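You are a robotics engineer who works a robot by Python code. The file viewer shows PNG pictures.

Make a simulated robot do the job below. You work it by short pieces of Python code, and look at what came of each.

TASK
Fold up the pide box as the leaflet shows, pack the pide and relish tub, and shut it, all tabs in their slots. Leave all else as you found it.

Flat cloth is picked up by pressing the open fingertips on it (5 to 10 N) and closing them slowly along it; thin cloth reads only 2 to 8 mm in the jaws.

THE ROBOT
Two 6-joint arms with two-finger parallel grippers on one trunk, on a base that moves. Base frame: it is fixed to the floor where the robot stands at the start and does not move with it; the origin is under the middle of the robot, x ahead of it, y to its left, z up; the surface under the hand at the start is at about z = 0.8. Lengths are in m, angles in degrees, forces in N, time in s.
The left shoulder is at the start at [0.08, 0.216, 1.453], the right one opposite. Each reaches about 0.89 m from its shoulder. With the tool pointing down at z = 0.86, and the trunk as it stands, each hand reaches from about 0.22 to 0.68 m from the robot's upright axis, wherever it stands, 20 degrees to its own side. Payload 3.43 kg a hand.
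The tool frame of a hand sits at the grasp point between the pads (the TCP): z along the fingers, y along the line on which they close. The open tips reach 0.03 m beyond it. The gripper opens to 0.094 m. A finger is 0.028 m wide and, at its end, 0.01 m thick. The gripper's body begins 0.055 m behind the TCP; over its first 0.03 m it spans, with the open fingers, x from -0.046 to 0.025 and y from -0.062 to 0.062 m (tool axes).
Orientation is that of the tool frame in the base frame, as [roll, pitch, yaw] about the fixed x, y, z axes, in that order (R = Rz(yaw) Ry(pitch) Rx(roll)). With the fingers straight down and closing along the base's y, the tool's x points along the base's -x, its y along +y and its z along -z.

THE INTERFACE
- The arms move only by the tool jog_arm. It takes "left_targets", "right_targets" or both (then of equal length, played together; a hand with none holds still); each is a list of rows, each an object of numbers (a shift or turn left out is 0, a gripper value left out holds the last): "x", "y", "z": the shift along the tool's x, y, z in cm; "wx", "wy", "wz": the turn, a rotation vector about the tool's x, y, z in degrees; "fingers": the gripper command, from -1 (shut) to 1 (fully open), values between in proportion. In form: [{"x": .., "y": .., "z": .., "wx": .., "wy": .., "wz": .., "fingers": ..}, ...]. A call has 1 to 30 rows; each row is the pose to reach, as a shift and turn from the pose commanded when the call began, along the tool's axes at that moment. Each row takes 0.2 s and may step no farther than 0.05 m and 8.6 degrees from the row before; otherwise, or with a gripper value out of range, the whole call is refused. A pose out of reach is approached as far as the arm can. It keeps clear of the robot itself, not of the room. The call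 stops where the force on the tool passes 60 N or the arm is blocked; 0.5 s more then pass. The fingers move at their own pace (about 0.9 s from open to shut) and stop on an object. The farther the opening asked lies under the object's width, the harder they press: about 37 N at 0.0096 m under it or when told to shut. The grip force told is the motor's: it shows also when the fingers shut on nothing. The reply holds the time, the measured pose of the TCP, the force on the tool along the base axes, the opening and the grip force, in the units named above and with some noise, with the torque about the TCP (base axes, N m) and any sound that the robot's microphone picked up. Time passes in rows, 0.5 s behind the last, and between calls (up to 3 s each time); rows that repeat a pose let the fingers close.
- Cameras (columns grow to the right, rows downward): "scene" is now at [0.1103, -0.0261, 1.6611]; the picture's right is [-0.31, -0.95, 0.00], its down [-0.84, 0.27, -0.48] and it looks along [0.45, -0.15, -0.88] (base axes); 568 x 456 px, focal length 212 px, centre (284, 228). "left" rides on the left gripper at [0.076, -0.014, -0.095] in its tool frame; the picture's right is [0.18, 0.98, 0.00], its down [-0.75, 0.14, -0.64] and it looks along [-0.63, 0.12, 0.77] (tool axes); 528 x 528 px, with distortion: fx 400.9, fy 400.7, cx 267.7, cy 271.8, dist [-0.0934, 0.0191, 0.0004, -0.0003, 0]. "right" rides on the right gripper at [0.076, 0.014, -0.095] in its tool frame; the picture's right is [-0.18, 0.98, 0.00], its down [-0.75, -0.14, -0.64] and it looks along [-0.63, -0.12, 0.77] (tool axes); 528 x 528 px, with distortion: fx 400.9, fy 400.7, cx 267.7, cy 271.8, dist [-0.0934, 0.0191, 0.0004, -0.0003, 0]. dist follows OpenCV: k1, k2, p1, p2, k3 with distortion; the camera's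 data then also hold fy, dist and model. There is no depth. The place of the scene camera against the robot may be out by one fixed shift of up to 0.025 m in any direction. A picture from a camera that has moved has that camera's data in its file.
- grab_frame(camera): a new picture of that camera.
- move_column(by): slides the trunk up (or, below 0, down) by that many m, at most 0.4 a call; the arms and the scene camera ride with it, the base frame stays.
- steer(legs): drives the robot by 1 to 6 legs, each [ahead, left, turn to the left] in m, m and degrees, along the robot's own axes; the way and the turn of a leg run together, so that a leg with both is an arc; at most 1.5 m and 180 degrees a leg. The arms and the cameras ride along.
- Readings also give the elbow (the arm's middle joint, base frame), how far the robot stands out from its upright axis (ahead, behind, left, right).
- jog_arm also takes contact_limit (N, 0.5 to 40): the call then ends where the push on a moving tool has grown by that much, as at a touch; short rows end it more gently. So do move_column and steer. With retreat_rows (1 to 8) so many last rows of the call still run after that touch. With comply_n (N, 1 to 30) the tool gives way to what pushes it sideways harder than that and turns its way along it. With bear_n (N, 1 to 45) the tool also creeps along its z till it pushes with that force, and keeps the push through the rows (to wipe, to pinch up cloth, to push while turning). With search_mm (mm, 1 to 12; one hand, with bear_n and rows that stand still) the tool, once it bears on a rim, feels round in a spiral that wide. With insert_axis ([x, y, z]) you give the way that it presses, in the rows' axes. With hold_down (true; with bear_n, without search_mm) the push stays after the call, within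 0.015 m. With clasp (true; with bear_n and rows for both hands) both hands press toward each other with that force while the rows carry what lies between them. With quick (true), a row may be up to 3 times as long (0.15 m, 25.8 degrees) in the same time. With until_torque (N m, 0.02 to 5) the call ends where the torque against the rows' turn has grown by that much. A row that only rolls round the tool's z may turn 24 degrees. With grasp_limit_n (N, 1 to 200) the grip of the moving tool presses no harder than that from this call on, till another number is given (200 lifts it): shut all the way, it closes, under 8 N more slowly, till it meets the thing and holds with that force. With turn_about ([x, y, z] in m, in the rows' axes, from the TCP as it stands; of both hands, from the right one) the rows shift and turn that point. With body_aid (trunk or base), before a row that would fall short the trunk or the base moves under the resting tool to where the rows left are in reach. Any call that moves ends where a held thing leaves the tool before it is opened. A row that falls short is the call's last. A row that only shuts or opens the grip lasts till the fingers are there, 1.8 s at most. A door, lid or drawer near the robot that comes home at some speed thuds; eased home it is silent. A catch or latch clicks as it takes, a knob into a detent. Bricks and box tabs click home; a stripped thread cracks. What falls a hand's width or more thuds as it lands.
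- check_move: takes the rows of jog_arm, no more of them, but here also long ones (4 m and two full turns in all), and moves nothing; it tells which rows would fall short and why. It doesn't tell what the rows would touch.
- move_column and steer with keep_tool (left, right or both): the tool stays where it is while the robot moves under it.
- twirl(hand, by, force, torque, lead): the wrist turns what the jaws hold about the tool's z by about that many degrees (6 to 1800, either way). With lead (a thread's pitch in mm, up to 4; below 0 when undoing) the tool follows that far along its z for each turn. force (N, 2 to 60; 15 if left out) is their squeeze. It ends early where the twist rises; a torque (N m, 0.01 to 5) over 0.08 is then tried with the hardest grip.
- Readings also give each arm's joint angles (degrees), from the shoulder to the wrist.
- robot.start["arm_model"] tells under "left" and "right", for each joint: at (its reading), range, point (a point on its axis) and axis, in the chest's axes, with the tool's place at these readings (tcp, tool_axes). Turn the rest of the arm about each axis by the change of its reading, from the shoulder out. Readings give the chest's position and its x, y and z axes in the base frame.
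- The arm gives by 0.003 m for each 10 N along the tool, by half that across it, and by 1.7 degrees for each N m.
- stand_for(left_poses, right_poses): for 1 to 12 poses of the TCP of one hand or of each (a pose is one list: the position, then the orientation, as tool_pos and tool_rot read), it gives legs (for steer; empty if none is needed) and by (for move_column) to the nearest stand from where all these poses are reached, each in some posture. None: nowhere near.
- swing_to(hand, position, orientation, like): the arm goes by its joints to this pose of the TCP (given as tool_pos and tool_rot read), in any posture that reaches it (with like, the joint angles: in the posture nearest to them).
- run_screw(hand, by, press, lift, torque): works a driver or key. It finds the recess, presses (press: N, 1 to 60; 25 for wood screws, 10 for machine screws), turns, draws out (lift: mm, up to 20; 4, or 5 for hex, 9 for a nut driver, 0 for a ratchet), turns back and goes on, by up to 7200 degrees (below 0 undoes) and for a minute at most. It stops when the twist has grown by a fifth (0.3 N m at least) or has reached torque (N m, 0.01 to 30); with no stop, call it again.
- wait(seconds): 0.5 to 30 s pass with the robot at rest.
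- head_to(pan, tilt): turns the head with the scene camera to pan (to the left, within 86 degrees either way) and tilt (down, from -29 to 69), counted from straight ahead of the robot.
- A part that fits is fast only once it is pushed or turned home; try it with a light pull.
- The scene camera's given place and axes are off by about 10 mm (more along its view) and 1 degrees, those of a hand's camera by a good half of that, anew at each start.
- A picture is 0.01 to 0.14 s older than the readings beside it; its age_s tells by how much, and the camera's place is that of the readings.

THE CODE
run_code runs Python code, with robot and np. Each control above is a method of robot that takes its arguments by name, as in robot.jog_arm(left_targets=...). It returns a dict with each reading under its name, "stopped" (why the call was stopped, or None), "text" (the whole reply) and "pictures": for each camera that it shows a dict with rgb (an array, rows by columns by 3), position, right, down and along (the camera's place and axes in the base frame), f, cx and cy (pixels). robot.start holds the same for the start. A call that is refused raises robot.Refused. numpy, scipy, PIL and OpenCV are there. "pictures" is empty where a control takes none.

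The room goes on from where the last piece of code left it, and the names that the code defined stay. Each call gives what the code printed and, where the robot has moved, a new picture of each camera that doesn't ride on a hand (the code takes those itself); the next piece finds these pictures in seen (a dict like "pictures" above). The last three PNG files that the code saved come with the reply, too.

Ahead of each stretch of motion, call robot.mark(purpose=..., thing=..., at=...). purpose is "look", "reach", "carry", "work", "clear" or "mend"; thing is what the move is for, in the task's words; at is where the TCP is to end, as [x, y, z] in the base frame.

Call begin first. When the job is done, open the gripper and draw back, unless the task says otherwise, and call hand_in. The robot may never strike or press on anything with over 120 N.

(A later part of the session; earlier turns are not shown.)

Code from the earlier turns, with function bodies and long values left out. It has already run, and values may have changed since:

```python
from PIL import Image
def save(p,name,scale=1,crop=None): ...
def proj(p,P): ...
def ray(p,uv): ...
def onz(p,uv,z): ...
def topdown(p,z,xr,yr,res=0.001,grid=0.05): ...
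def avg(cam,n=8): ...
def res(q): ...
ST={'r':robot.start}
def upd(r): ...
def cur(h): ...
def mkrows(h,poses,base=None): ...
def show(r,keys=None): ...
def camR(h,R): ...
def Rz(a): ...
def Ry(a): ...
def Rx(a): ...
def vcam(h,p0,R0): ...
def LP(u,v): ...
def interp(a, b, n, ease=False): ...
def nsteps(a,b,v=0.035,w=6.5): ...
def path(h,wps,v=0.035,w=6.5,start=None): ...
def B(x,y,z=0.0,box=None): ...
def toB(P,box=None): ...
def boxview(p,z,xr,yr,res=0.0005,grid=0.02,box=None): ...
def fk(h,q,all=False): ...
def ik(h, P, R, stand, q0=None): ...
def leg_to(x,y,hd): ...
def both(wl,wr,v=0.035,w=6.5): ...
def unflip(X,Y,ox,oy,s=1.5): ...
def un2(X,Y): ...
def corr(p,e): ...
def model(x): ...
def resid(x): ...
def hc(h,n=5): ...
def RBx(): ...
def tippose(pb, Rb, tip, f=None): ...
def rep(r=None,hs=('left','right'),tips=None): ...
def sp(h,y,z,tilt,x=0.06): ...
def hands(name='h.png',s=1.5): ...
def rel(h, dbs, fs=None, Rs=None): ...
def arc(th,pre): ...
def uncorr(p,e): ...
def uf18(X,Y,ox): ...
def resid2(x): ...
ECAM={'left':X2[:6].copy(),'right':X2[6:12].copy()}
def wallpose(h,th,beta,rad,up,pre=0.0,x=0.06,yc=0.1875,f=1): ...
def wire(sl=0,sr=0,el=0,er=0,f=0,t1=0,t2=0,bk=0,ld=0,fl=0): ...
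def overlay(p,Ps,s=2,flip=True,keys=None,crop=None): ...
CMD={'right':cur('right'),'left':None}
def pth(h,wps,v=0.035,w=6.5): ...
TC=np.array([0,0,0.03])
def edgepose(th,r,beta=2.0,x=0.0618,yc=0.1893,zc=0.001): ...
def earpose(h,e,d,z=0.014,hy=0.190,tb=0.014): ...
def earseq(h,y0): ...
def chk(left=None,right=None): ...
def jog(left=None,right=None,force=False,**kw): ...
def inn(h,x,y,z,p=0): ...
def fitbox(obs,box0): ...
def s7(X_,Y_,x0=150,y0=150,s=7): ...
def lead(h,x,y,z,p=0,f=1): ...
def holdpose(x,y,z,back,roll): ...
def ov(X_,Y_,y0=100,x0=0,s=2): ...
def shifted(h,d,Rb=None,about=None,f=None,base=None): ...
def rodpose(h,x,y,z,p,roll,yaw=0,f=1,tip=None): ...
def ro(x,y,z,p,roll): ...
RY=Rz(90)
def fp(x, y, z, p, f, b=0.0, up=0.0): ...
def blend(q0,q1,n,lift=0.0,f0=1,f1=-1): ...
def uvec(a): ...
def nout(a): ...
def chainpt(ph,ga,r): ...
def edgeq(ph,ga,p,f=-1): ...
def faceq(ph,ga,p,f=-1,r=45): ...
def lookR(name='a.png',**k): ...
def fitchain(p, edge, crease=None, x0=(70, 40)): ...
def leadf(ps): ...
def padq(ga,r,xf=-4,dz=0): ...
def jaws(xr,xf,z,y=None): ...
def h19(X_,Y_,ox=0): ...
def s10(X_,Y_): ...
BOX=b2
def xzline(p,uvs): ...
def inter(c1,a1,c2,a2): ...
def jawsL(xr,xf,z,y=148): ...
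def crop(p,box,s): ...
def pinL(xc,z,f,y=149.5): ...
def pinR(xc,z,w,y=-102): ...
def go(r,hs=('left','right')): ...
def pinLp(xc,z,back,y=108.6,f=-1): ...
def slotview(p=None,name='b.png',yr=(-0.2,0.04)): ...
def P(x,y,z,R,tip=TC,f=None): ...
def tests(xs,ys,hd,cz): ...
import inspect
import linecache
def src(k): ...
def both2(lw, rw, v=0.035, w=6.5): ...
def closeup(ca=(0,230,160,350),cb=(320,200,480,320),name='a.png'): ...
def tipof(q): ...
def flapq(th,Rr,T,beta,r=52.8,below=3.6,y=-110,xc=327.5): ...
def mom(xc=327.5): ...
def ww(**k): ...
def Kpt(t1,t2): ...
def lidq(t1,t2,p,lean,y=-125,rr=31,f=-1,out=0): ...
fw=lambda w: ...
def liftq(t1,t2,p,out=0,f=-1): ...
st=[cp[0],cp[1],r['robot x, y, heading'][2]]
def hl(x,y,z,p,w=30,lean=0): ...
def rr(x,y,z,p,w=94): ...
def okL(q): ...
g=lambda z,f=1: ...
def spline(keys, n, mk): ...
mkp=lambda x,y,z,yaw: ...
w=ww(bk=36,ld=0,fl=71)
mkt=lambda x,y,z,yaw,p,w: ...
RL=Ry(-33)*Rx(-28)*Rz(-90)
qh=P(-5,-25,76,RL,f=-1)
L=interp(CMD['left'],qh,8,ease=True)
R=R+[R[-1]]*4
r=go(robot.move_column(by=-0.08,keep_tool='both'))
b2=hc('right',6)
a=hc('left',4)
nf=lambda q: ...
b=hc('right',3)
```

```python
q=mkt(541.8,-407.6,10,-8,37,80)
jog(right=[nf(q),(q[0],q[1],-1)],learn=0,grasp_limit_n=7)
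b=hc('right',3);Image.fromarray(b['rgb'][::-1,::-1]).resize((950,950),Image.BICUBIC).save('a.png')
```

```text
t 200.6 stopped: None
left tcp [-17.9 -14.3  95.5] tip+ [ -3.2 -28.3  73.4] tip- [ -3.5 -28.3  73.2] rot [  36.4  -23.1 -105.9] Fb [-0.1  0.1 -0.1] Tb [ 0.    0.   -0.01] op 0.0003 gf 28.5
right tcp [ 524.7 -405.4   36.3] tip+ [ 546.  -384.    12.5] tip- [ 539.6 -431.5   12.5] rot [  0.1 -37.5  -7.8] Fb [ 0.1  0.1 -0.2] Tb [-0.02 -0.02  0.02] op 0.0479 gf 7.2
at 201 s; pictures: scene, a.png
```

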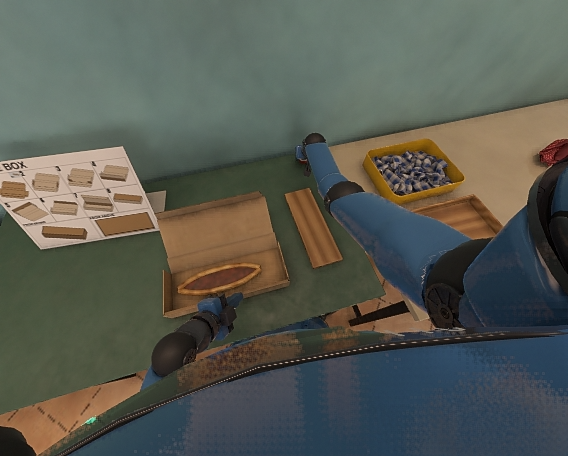

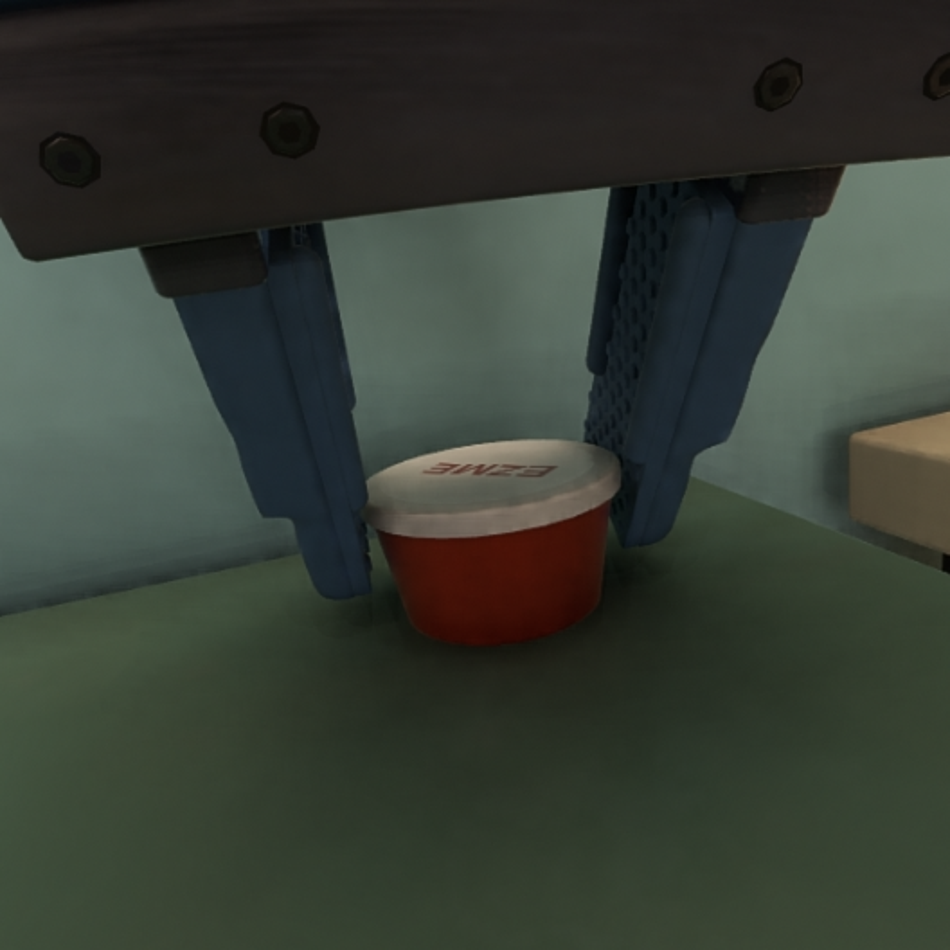

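```python
robot.mark(purpose='carry',thing='relish tub',at=mkt(84,-129,15,90,33,0)[0].tolist())
r=go(robot.move_column(by=0.078,keep_tool='left'));print(r['chest position'])
CMD['right']=(CMD['right'][0]+[0,0,r['chest position'][2]-1.3226],CMD['right'][1])
b=hc('right',3);Image.fromarray(b['rgb'][::-1,::-1]).resize((700,700),Image.BICUBIC).save('a.png')
c=toB(CMD['right'][0]+CMD['right'][1].apply(TC))*1000;print(c)
mkc=lambda x,y,z,yaw,p: P(x,y,z,Rz(yaw)*Ry(-p),f=-1)
ps=spline([(c[0],c[1],c[2],-8,37),(500,-401,89,-6,37),(420,-385,90,2,37),(280,-335,89,25,36),(150,-250,88,58,35),(95,-175,85,82,34),(84,-133,72,90,33)],None,mkc)
print(len(ps),chk(None,ps))
if r['right_finger_force']>4 and 0.044<r['right_opening']<0.051:
    jog(right=ps,learn=0)
    b=hc('right',4);a=hc('left',4)
    Image.fromarray(np.hstack([overlay(a,[w],2,True),overlay(b,[w],2,True)])).resize((1900,950)).save('h_ov.png')
    Image.fromarray(boxview(b,0.019,(0.0,0.16),(-0.2,0.0),res=0.00025,grid=0.01)).save('b.png')
```

```text
t 202.4 stopped: None
left tcp [-18.  -13.5  93.9] tip+ [ -3.4 -27.5  71.8] tip- [ -3.6 -27.5  71.6] rot [  36.4  -23.1 -105.9] Fb [-0.8 -1.   0.2] Tb [-0.01 -0.01 -0.02] op 0.0003 gf 28.4
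right tcp [ 524.2 -405.   115.7] tip+ [ 545.5 -383.7   91.9] tip- [ 539.1 -431.2   91.9] rot [  0.1 -37.5  -7.8] Fb [ 0.4 -0.3 -0.2] Tb [-0.01 -0.01  0.03] op 0.0479 gf 7.4
[0.2994, -0.3846, 1.3967]
[ 541.8 -407.6   84.1]
18 every row is in reach
t 206.6 stopped: None
left tcp [-19.4 -12.6  93.5] tip+ [ -4.8 -26.6  71.4] tip- [ -5.  -26.6  71.2] rot [  36.4  -23.1 -105.9] Fb [-0.2  0.4 -0.2] Tb [-0.03  0.01  0.01] op 0.0003 gf 28.9
right tcp [  83.8 -152.5  102.1] tip+ [  60.1 -136.3   76.6] tip- [ 108.  -136.2   77.2] rot [ -0.8 -32.9  90.5] Fb [-0.2 -0.8 -1.1] Tb [-0.01  0.    0.  ] op 0.0479 gf 7.0
at 207 s; pictures: scene, a.png, h_ov.png, b.png
```

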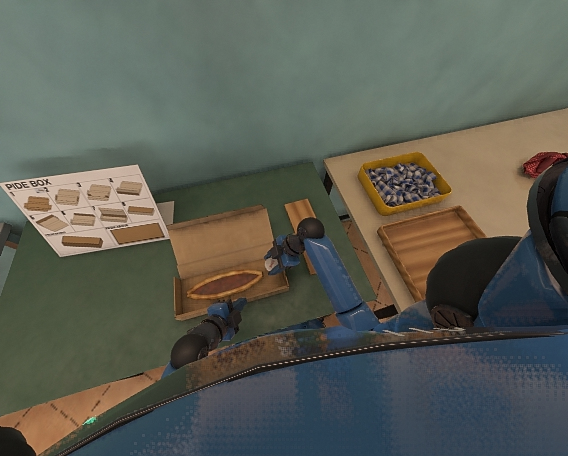

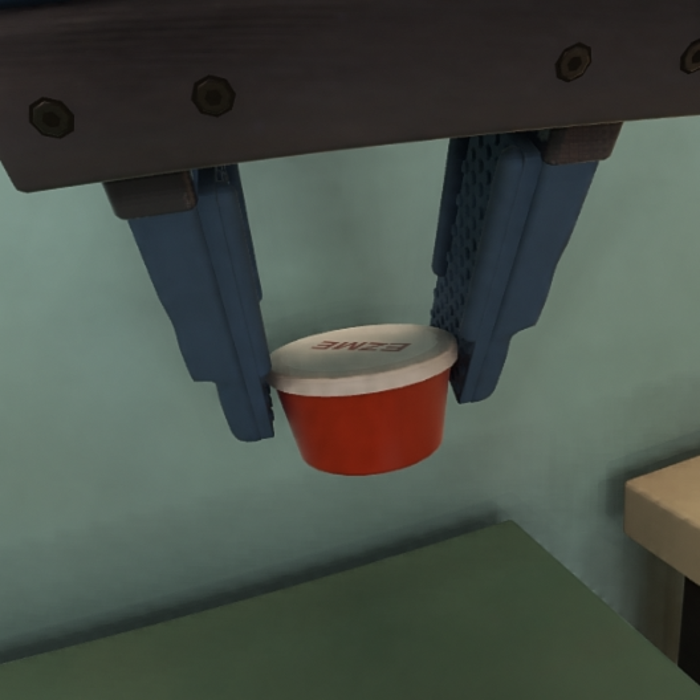

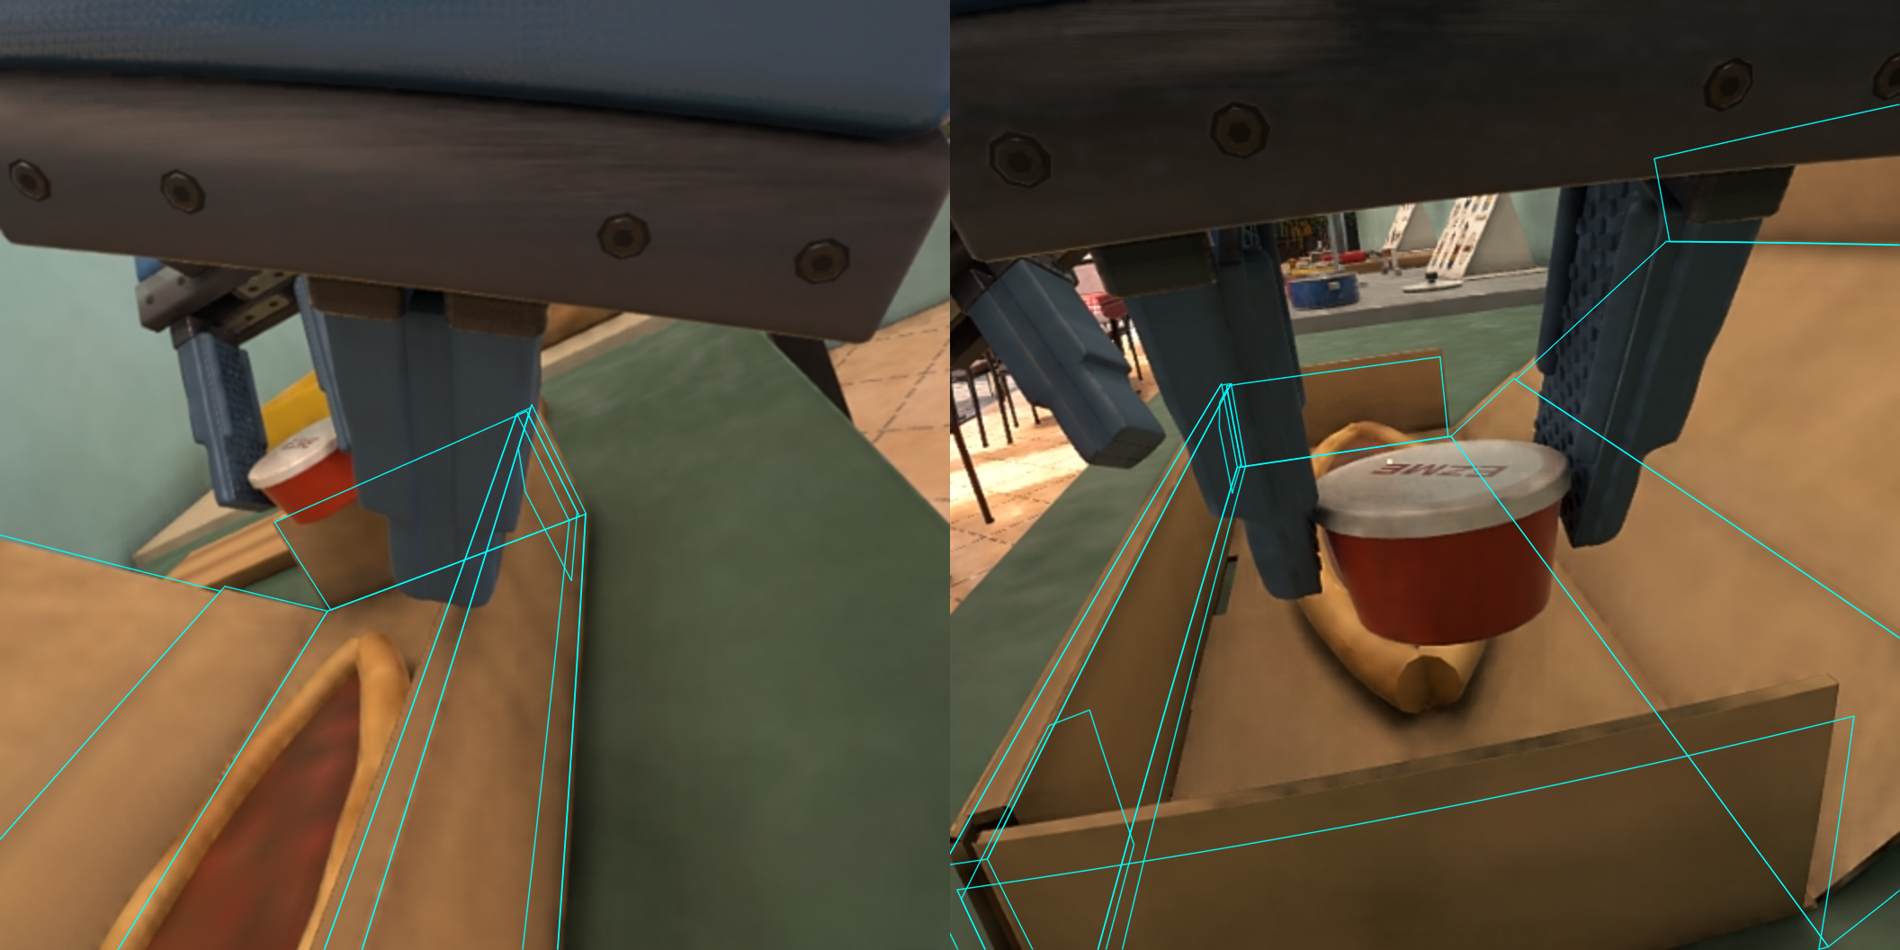

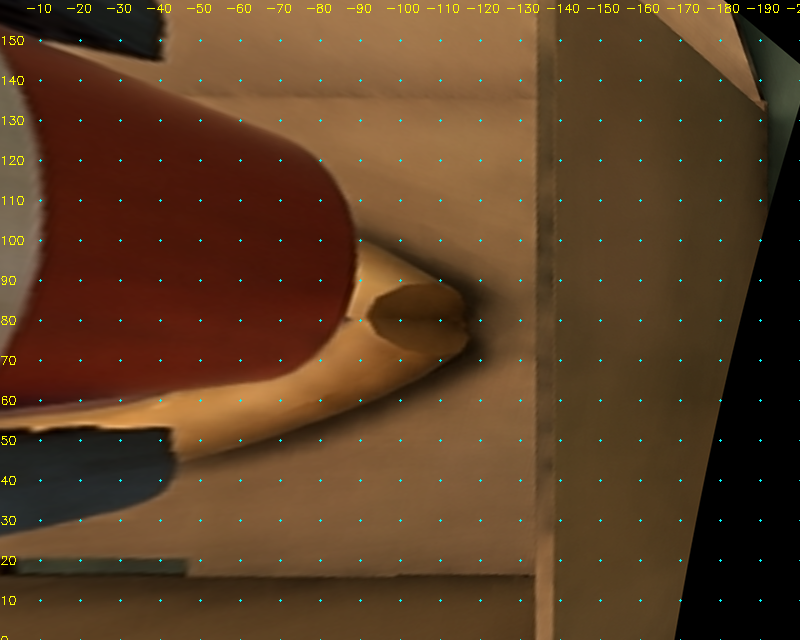

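```python
def hr(u,v): return np.array([527-((u-950)/950*528-0.5+0.0),527-(v/950*528-0.5)])
def hlp(u,v): return np.array([527-(u/950*528-0.5),527-(v/950*528-0.5)])
print(toB(b['position'])*1000)
for nm,uv,z in [('rear top outer',(1838,685),0.0555),('rear top inner',(1829,675),0.0555),('rear foot',(1810,905),0.001),('front top',(980,845),0.0555),('slot right end',(1226,613),0.002),('left wall rear top',(1441,350),0.0555),('pide tip',(1430,684),0.019),('pide tip',(1430,684),0.015)]:
    print(nm,(toB(onz(b,hr(*uv),BOX['o'][2]+z))*1000).round(1) if True else '')
```

```text
[  65.7092 -269.5897  134.4824]
rear top outer [[ 142.5 -180.3   55.5]]
rear top inner [[ 142.9 -177.4   55.5]]
rear foot [[ 144.2 -178.6    1. ]]
front top [[   3.4 -179.7   55.5]]
slot right end [[ 13.7 -13.3   2. ]]
left wall rear top [[144.8 210.8  55.5]]
pide tip [[  80.9 -105.8   19. ]]
pide tip [[  81.4 -100.1   15. ]]
at 207 s; pictures: none, as the robot has not moved
```

```python
jog(right=[mkc(86,-128,56,90,32),mkc(88,-125,38,90,31),mkc(89,-124.5,24,90,30),mkc(89,-124.5,16,90,30)],learn=0)
b=hc('right',4);a=hc('left',4)
Image.fromarray(np.hstack([overlay(a,[w],2,True),overlay(b,[w],2,True)])).resize((1900,950)).save('h_ov.png')
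```

```text
t 207.8 stopped: None
left tcp [-19.4 -12.6  93.6] tip+ [ -4.8 -26.6  71.5] tip- [ -5.  -26.6  71.3] rot [  36.4  -23.1 -105.9] Fb [-0.3  0.8  0.3] Tb [ 0.01 -0.01  0.01] op 0.0003 gf 28.5
right tcp [  91.2 -139.7   46.5] tip+ [  67.6 -124.6   20.3] tip- [ 115.5 -124.7   20.8] rot [ -0.7 -30.2  90.3] Fb [ 0.  -0.8 -0.2] Tb [-0.   -0.01 -0.01] op 0.0479 gf 6.9
at 208 s; pictures: scene, h_ov.png
```

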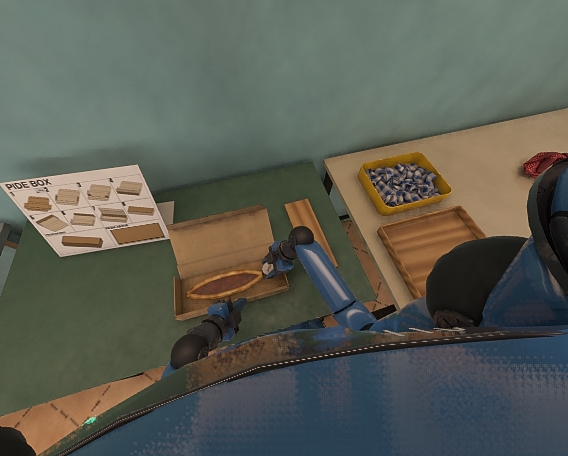

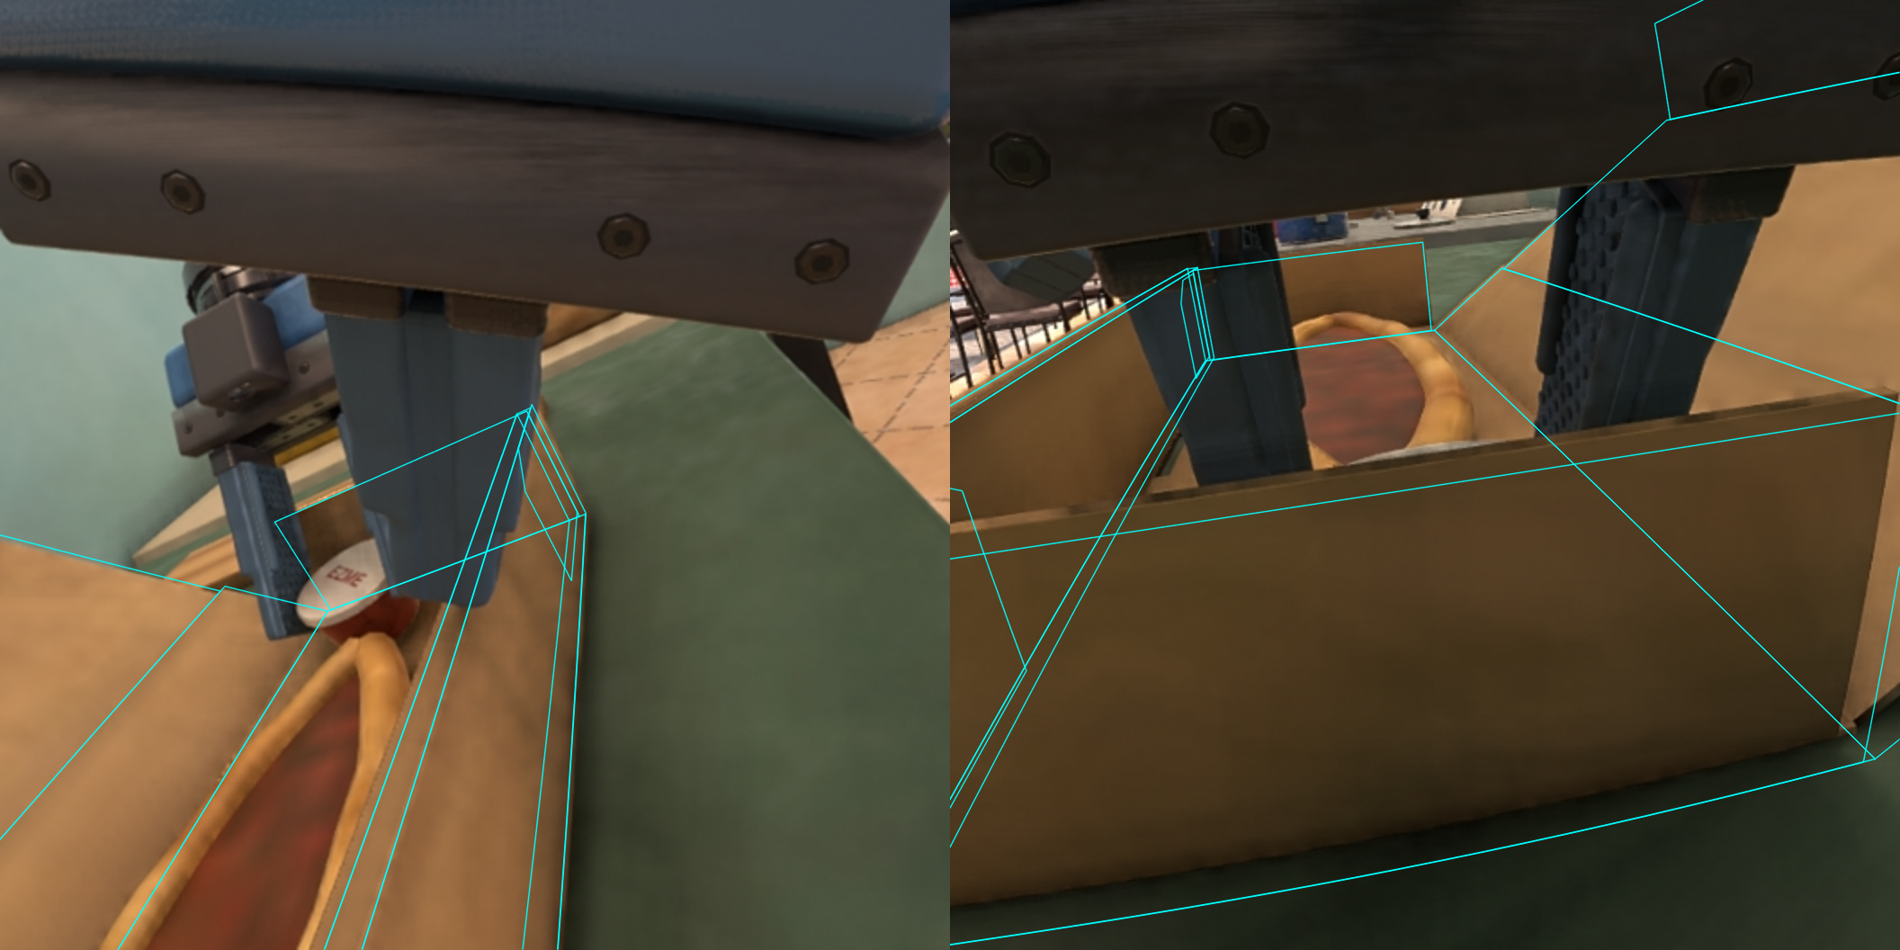

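```python
jog(right=[mkc(88.5,-124.8,12,90,30),mkc(88.5,-124.8,9.6,90,30)],learn=0)
```

```text
t 208.3 stopped: None
left tcp [-19.8 -12.7  93.7] tip+ [ -5.  -26.6  71.6] tip- [ -5.2 -26.6  71.4] rot [  36.6  -23.  -105.8] Fb [-0.1  0.5 -0.8] Tb [ 0.03 -0.01  0.02] op 0.0003 gf 29.2
right tcp [  88.3 -140.4   41.7] tip+ [  64.5 -125.3   15.5] tip- [ 112.8 -125.3   16.1] rot [ -0.8 -30.3  90.3] Fb [ 0.2 -0.7  4.7] Tb [0.03 0.11 0.  ] op 0.0484 gf 6.9
at 208 s; pictures: scene
```

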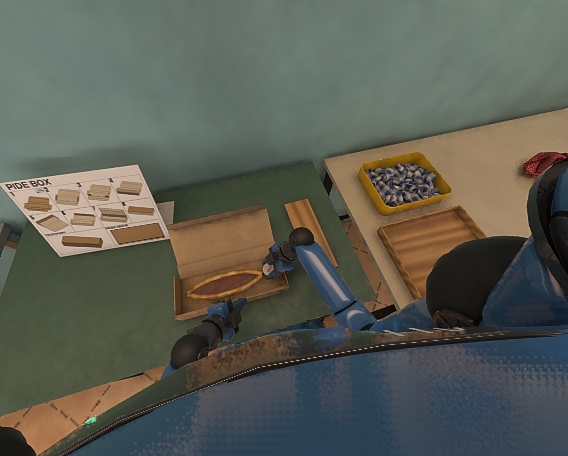

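```python
mko=lambda x,y,z,le,p,wd: P(x,y,z,Ry(-p)*Rx(le)*RY,f=fw(wd))
robot.mark(purpose='clear',thing='relish tub',at=mko(89,-130,60,28,0,70)[0].tolist())
jog(right=[mko(88.5,-124.8,11,30,0,70),mko(88.5,-124.8,11.5,30,0,70),mko(88.5,-125.5,22,30,0,70),mko(89,-129,46,28,0,70)],learn=0)
a=hc('left',3)
CMD['left']=cur('left')
RL=Ry(-40)*Rx(-28)*Rz(-90)
R=spline([(89,-129,46,28,0,70),(100,-148,80,23,0,80),(185,-203,97,9,0,94),(240,-216,92,2,0,94),(259,-210,88,0,0,94)],None,mko)
L=interp(CMD['left'],P(-4,-25,68,RL,f=-1),3)+[P(-4,-25,64,RL,f=-1),P(-4,-25,60.5,RL,f=-1),P(-4,-25,57.5,RL,f=-1)]
L=L+[L[-1]]*(len(R)-len(L))
print(len(R),len(L),chk(L,R))
robot.mark(purpose='reach',thing='pide box lid',at=mko(259,-100,88,0,0,94)[0].tolist())
jog(left=L,right=R,learn=0,grasp_limit_n=200)
b=hc('right',5);a2=hc('left',4);S=corr(avg('scene',6),ECAM['scene'])
Image.fromarray(np.hstack([overlay(a2,[w],2,True),overlay(b,[w],2,True)])).resize((1900,950)).save('h_ov.png')
Image.fromarray(overlay(S,[w],6,flip=False,crop=(150,170,340,340))).save('s_ov.png')
```

```text
t 209.6 stopped: None
left tcp [-19.5 -12.5  93.6] tip+ [ -4.8 -26.4  71.5] tip- [ -5.  -26.4  71.3] rot [  36.5  -23.1 -105.8] Fb [ 1.3 -0.7 -0.6] Tb [0.01 0.02 0.07] op 0.0003 gf 28.6
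right tcp [  87.7 -145.    77.6] tip+ [  53.1 -130.9   50.8] tip- [ 122.9 -130.9   51.4] rot [ -0.6 -28.   90.2] Fb [ 0.5 -0.6 -0.6] Tb [-0.02  0.03 -0.01] op 0.0698 gf 0.2
7 7 every row is in reach
t 211.4 stopped: None
left tcp [-21.4 -12.2  81.1] tip+ [ -4.3 -26.3  60.9] tip- [ -4.5 -26.3  60.8] rot [  43.7  -21.  -109.3] Fb [-0.7  0.4  7.4] Tb [ 0.   -0.16  0.01] op 0.0003 gf 28.6
right tcp [ 257.6 -211.7  125. ] tip+ [ 211.1 -211.9   94.6] tip- [ 304.5 -211.7   95.4] rot [-0.5  0.3 90.1] Fb [-0.8 -0.3  0.1] Tb [ 0.04 -0.01  0.  ] op 0.0934 gf 0.0
at 211 s; pictures: scene, h_ov.png, s_ov.png
```

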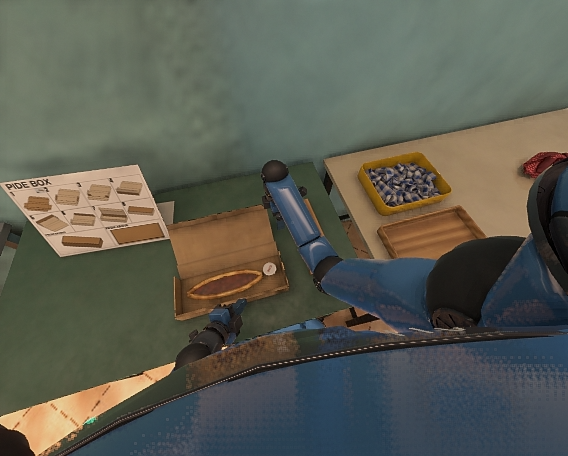

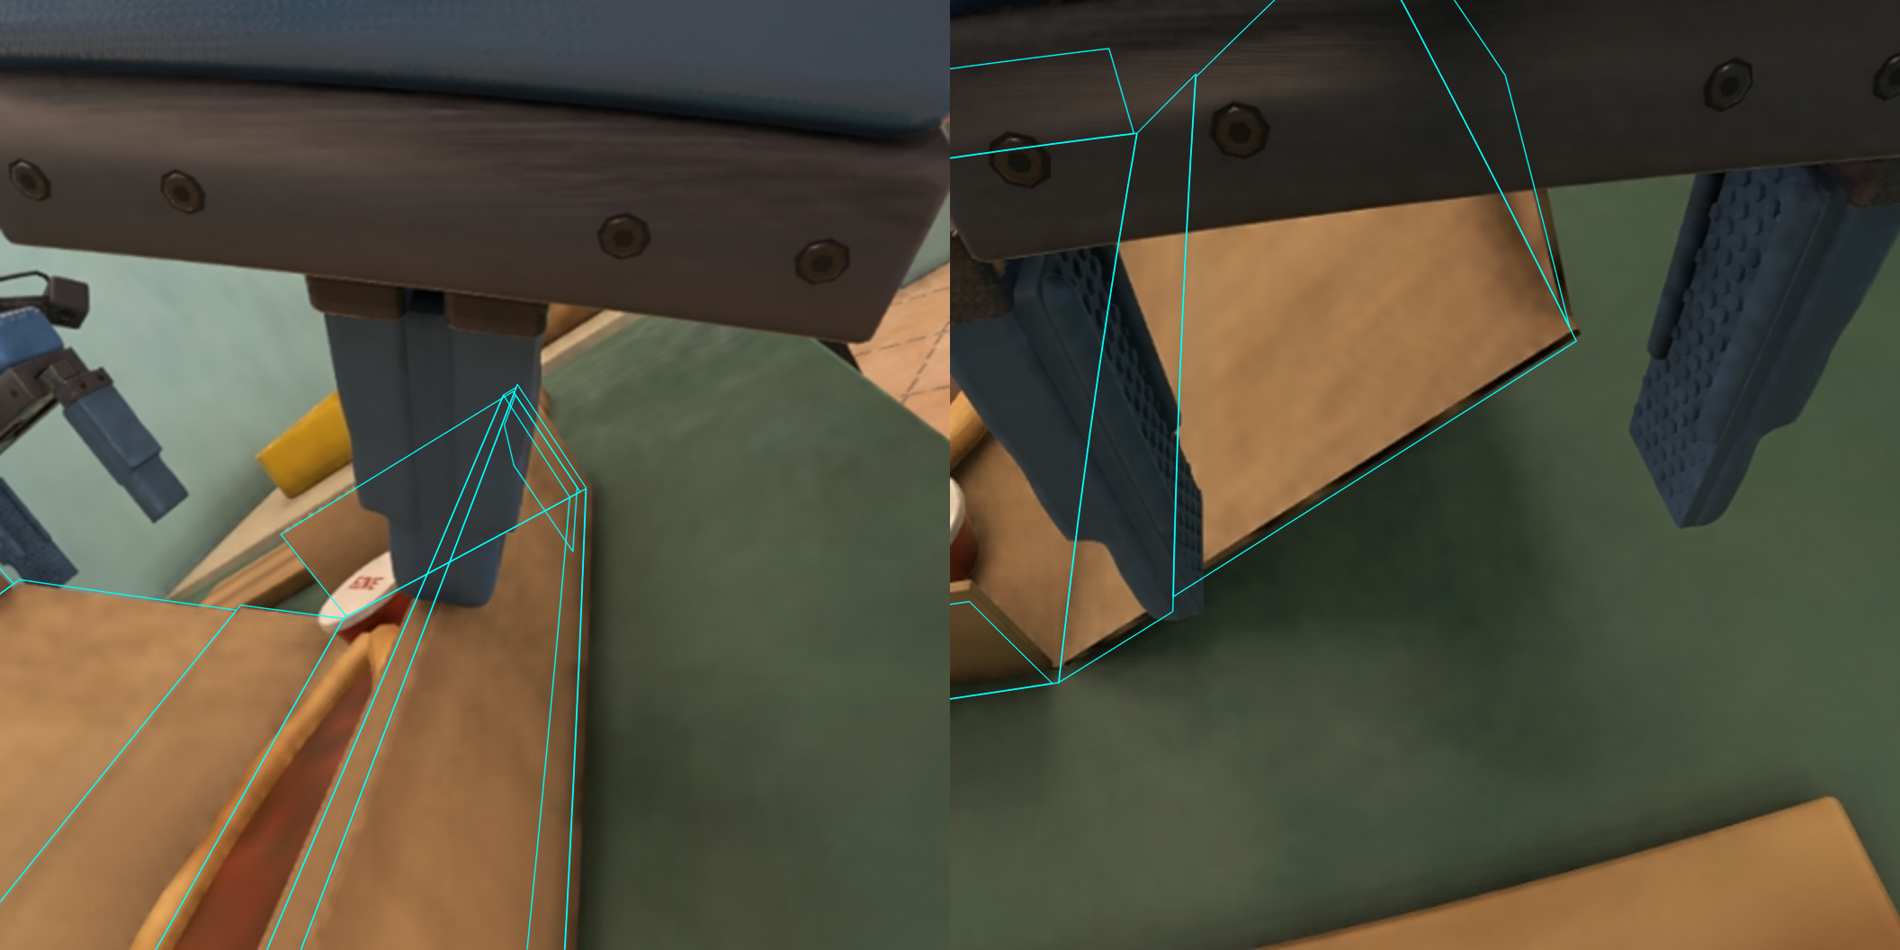

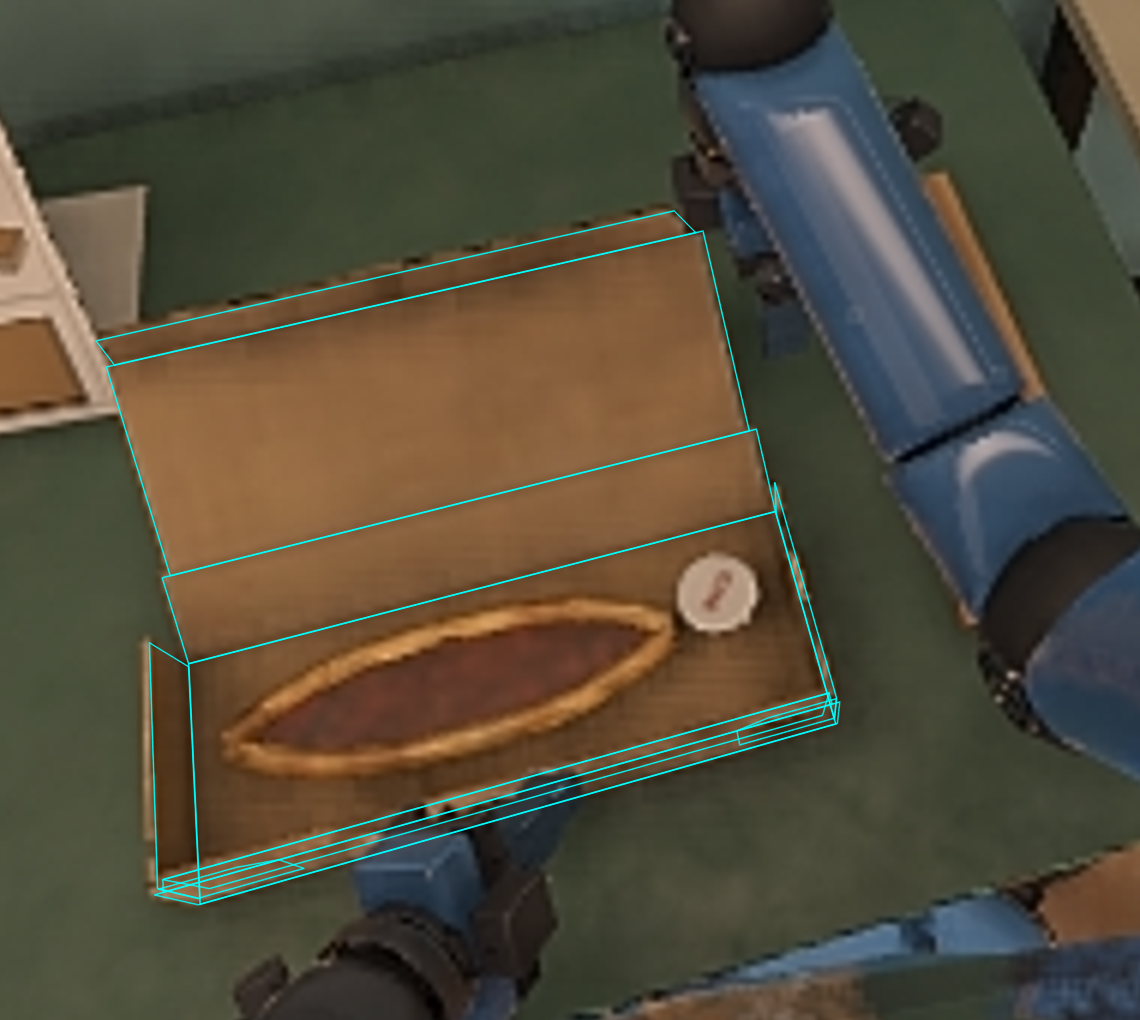

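```python
CMD['right']=cur('right');YR=-100
def lidc(t1,t2,p,a,inn=0,y=None):
    K=Kpt(t1,t2);d=K-[142,1];K=K-inn*d/np.linalg.norm(d);lam=np.radians(t1+t2);pr=np.radians(p)
    if t1+t2<=90+p: tip=K+1.4*np.array([np.cos(pr),np.sin(pr)])-a*np.array([-np.sin(pr),np.cos(pr)])
    else: tip=K-a*np.array([np.cos(lam),np.sin(lam)])+1.4*np.array([np.sin(lam),-np.cos(lam)])
    return fp(tip[0],YR if y is None else y,tip[1],p,1)
ent=[fp(305,-182,92,0,1),fp(305,-150,91,0,1),fp(303,-120,91,0,1),fp(299,-102,91,0,1)]
A=[(36.5,0.5,0,21,1.5),(38,3,0,21,3),(42,5,1,21,3.5),(47,7,2.5,21,3.5),(53,9,4.5,21,3),(59,12,7,21,2.5)]
R=ent+[lidc(*s) for s in A]
L=[P(-4,-25,z,RL,f=-1) for z in (56,54.5,54)];L+=[L[-1]]*(len(R)-3)
A2=[(65,14,10,21,2),(71,16,13,21,1.5),(77,18,16.5,22,1),(82,21,20,24,0),(85,27,23,28,0),(86,34,24,32,0),(86,42,24,35,0)]
print(chk(L+[L[-1]]*len(A2),R+[lidc(*s) for s in A2]))
robot.mark(purpose='work',thing='pide box lid',at=lidc(*A2[-1])[0].tolist())
jog(left=L,right=R,learn=0)
def look3(w,name='h_ov.png',scene=True):
    b=hc('right',4);a=hc('left',4)
    Image.fromarray(np.hstack([overlay(a,w,2,True),overlay(b,w,2,True)])).resize((1900,950)).save(name)
    if scene:
        S=corr(avg('scene',4),ECAM['scene']);Image.fromarray(overlay(S,w,6,flip=False,crop=(140,170,330,340))).save('s_ov.png')
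    return a,b
a,b=look3([ww(bk=59,ld=12,fl=71)])
```

```text
every row is in reach
t 213.9 stopped: None
left tcp [-21.7 -12.2  81.4] tip+ [ -4.4 -26.4  61.5] tip- [ -4.6 -26.4  61.3] rot [  44.3  -21.  -109.3] Fb [-4.3 -0.8 13.8] Tb [-0.09 -0.24 -0.01] op 0.0003 gf 29.3
right tcp [166.3 -98.4 177.4] tip+ [123.8 -98.1 141.7] tip- [216.5 -98.2 153.6] rot [-7.3 -0.5 90. ] Fb [0.5 0.9 2.6] Tb [ 0.03 -0.08  0.04] op 0.0935 gf 1.0
at 214 s; pictures: scene, h_ov.png, s_ov.png
```

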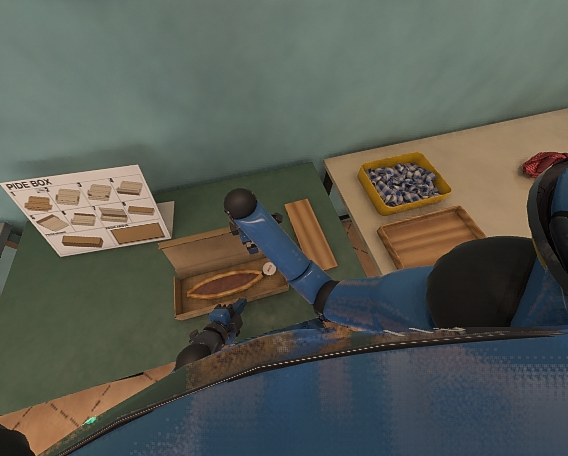

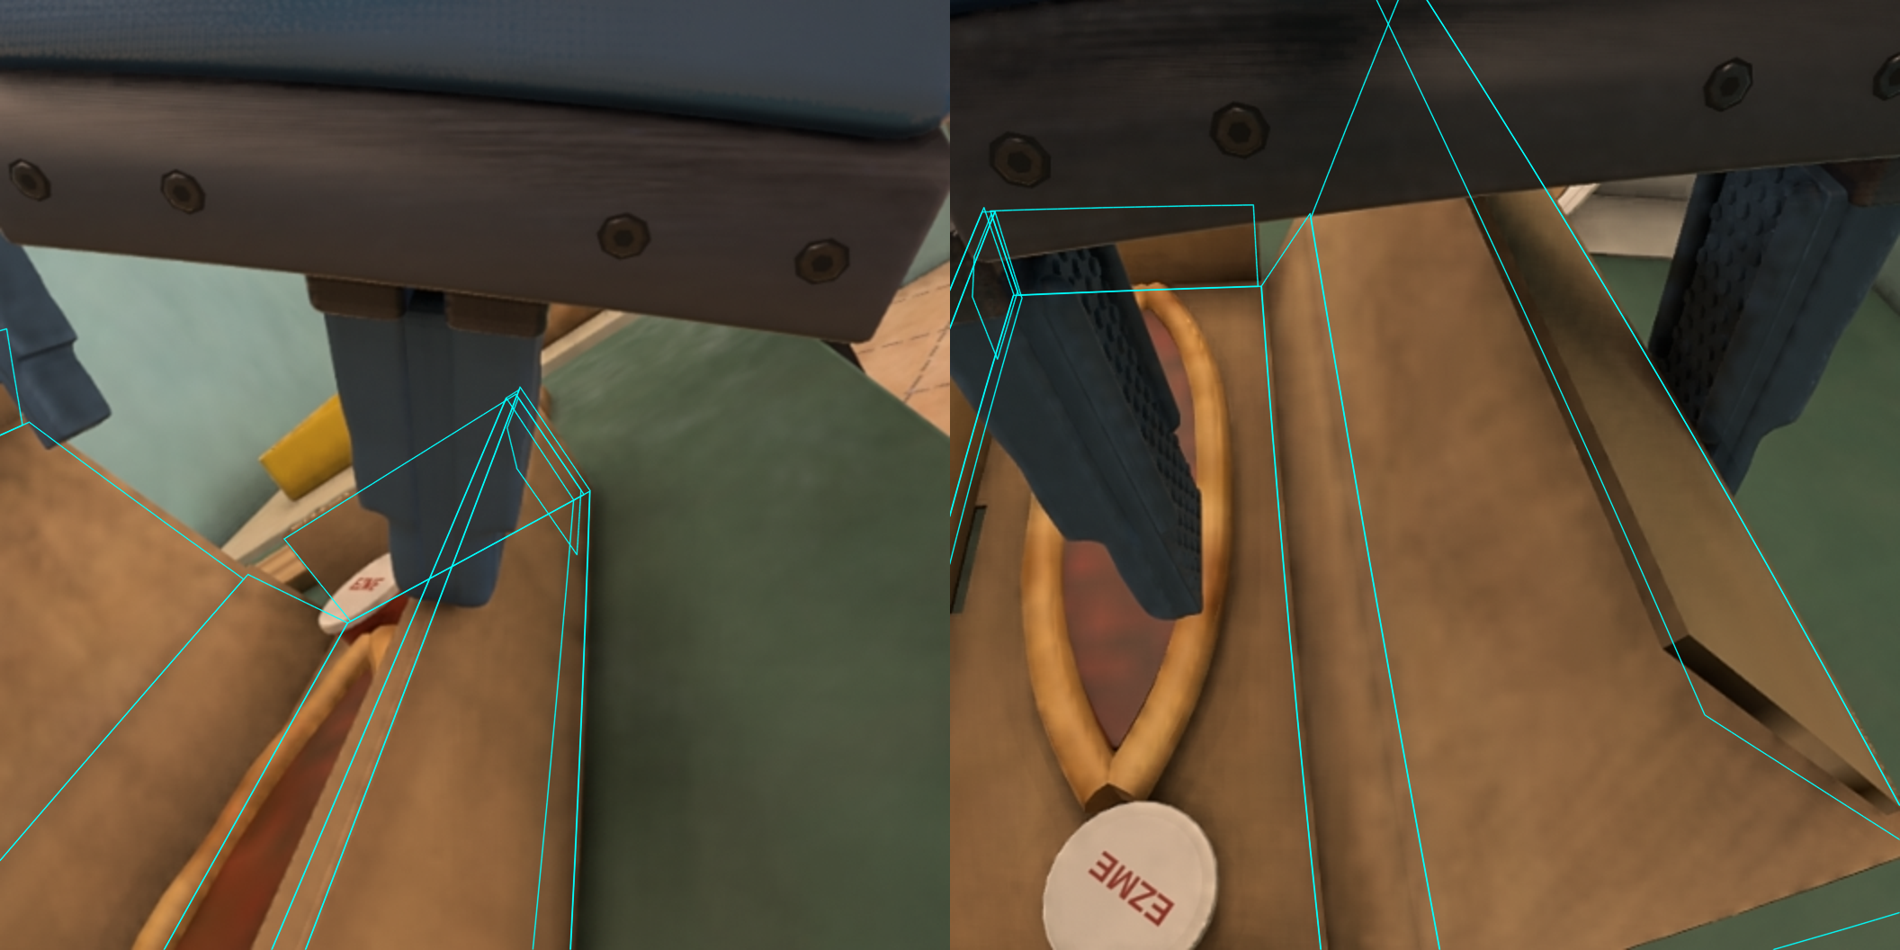

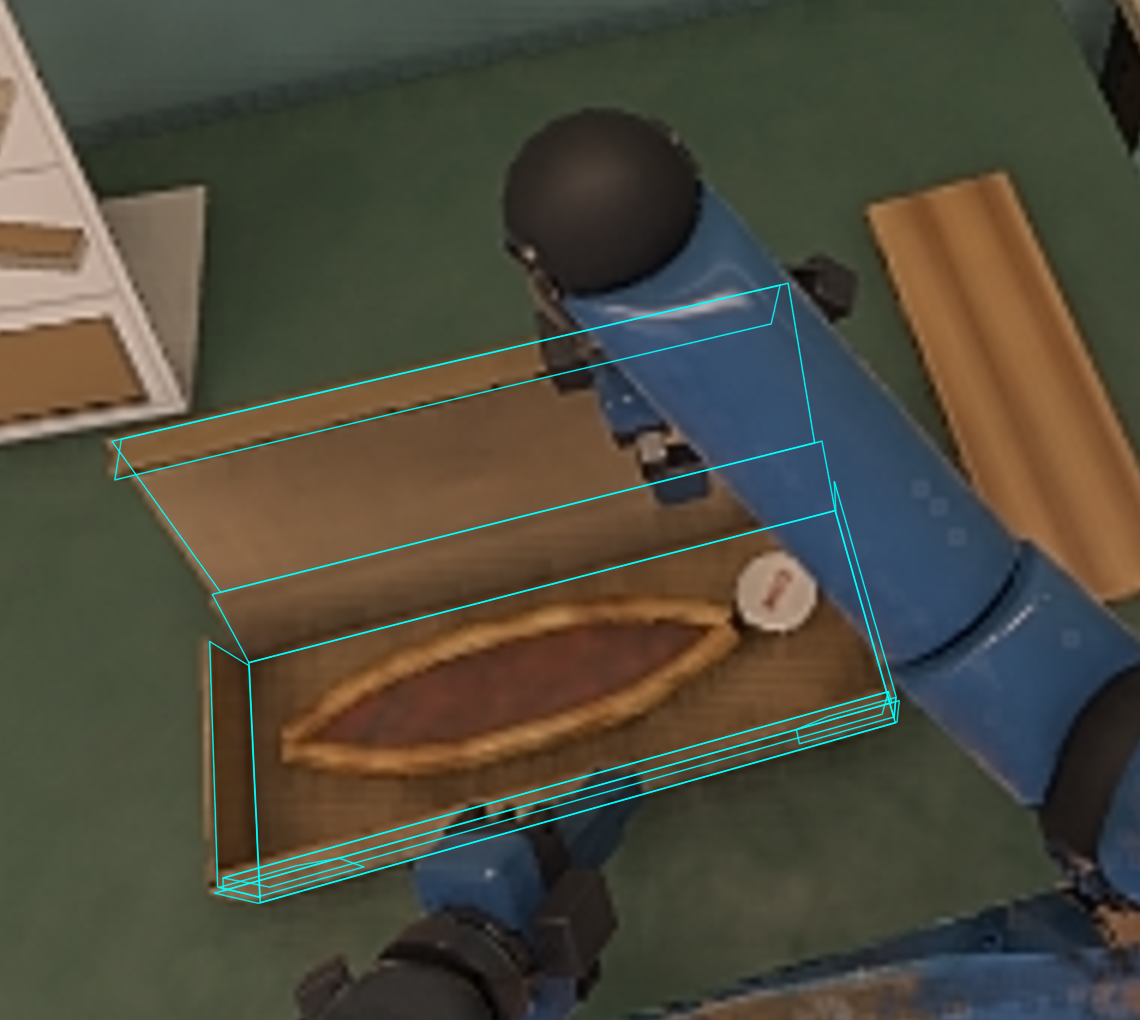

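```python
A2=[(65,14,10,21,1.5),(71,16,13,21,0.5),(77,18,16.5,22,0),(82,21,20,24,0),(85,27,23,27,0),(86,34,24,31,0),(86,42,24,34,0)]
jog(right=[lidc(*s) for s in A2],learn=0)
a,b=look3([ww(bk=86,ld=42,fl=73)])
```

```text
t 215.7 stopped: None
left tcp [-21.5 -12.2  81. ] tip+ [ -4.3 -26.5  61. ] tip- [ -4.5 -26.5  60.8] rot [  44.1  -21.1 -109.4] Fb [-4.4 -1.8 13.8] Tb [-0.05 -0.17 -0.08] op 0.0003 gf 28.6
right tcp [ 32.2 -98.7 143. ] tip+ [  2.2 -98.3  96.1] tip- [ 87.3 -98.7 135.4] rot [-24.8  -0.4  89.9] Fb [1.6 0.  3.8] Tb [ 0.03 -0.24  0.03] op 0.0938 gf 1.5
at 216 s; pictures: scene, h_ov.png, s_ov.png
```

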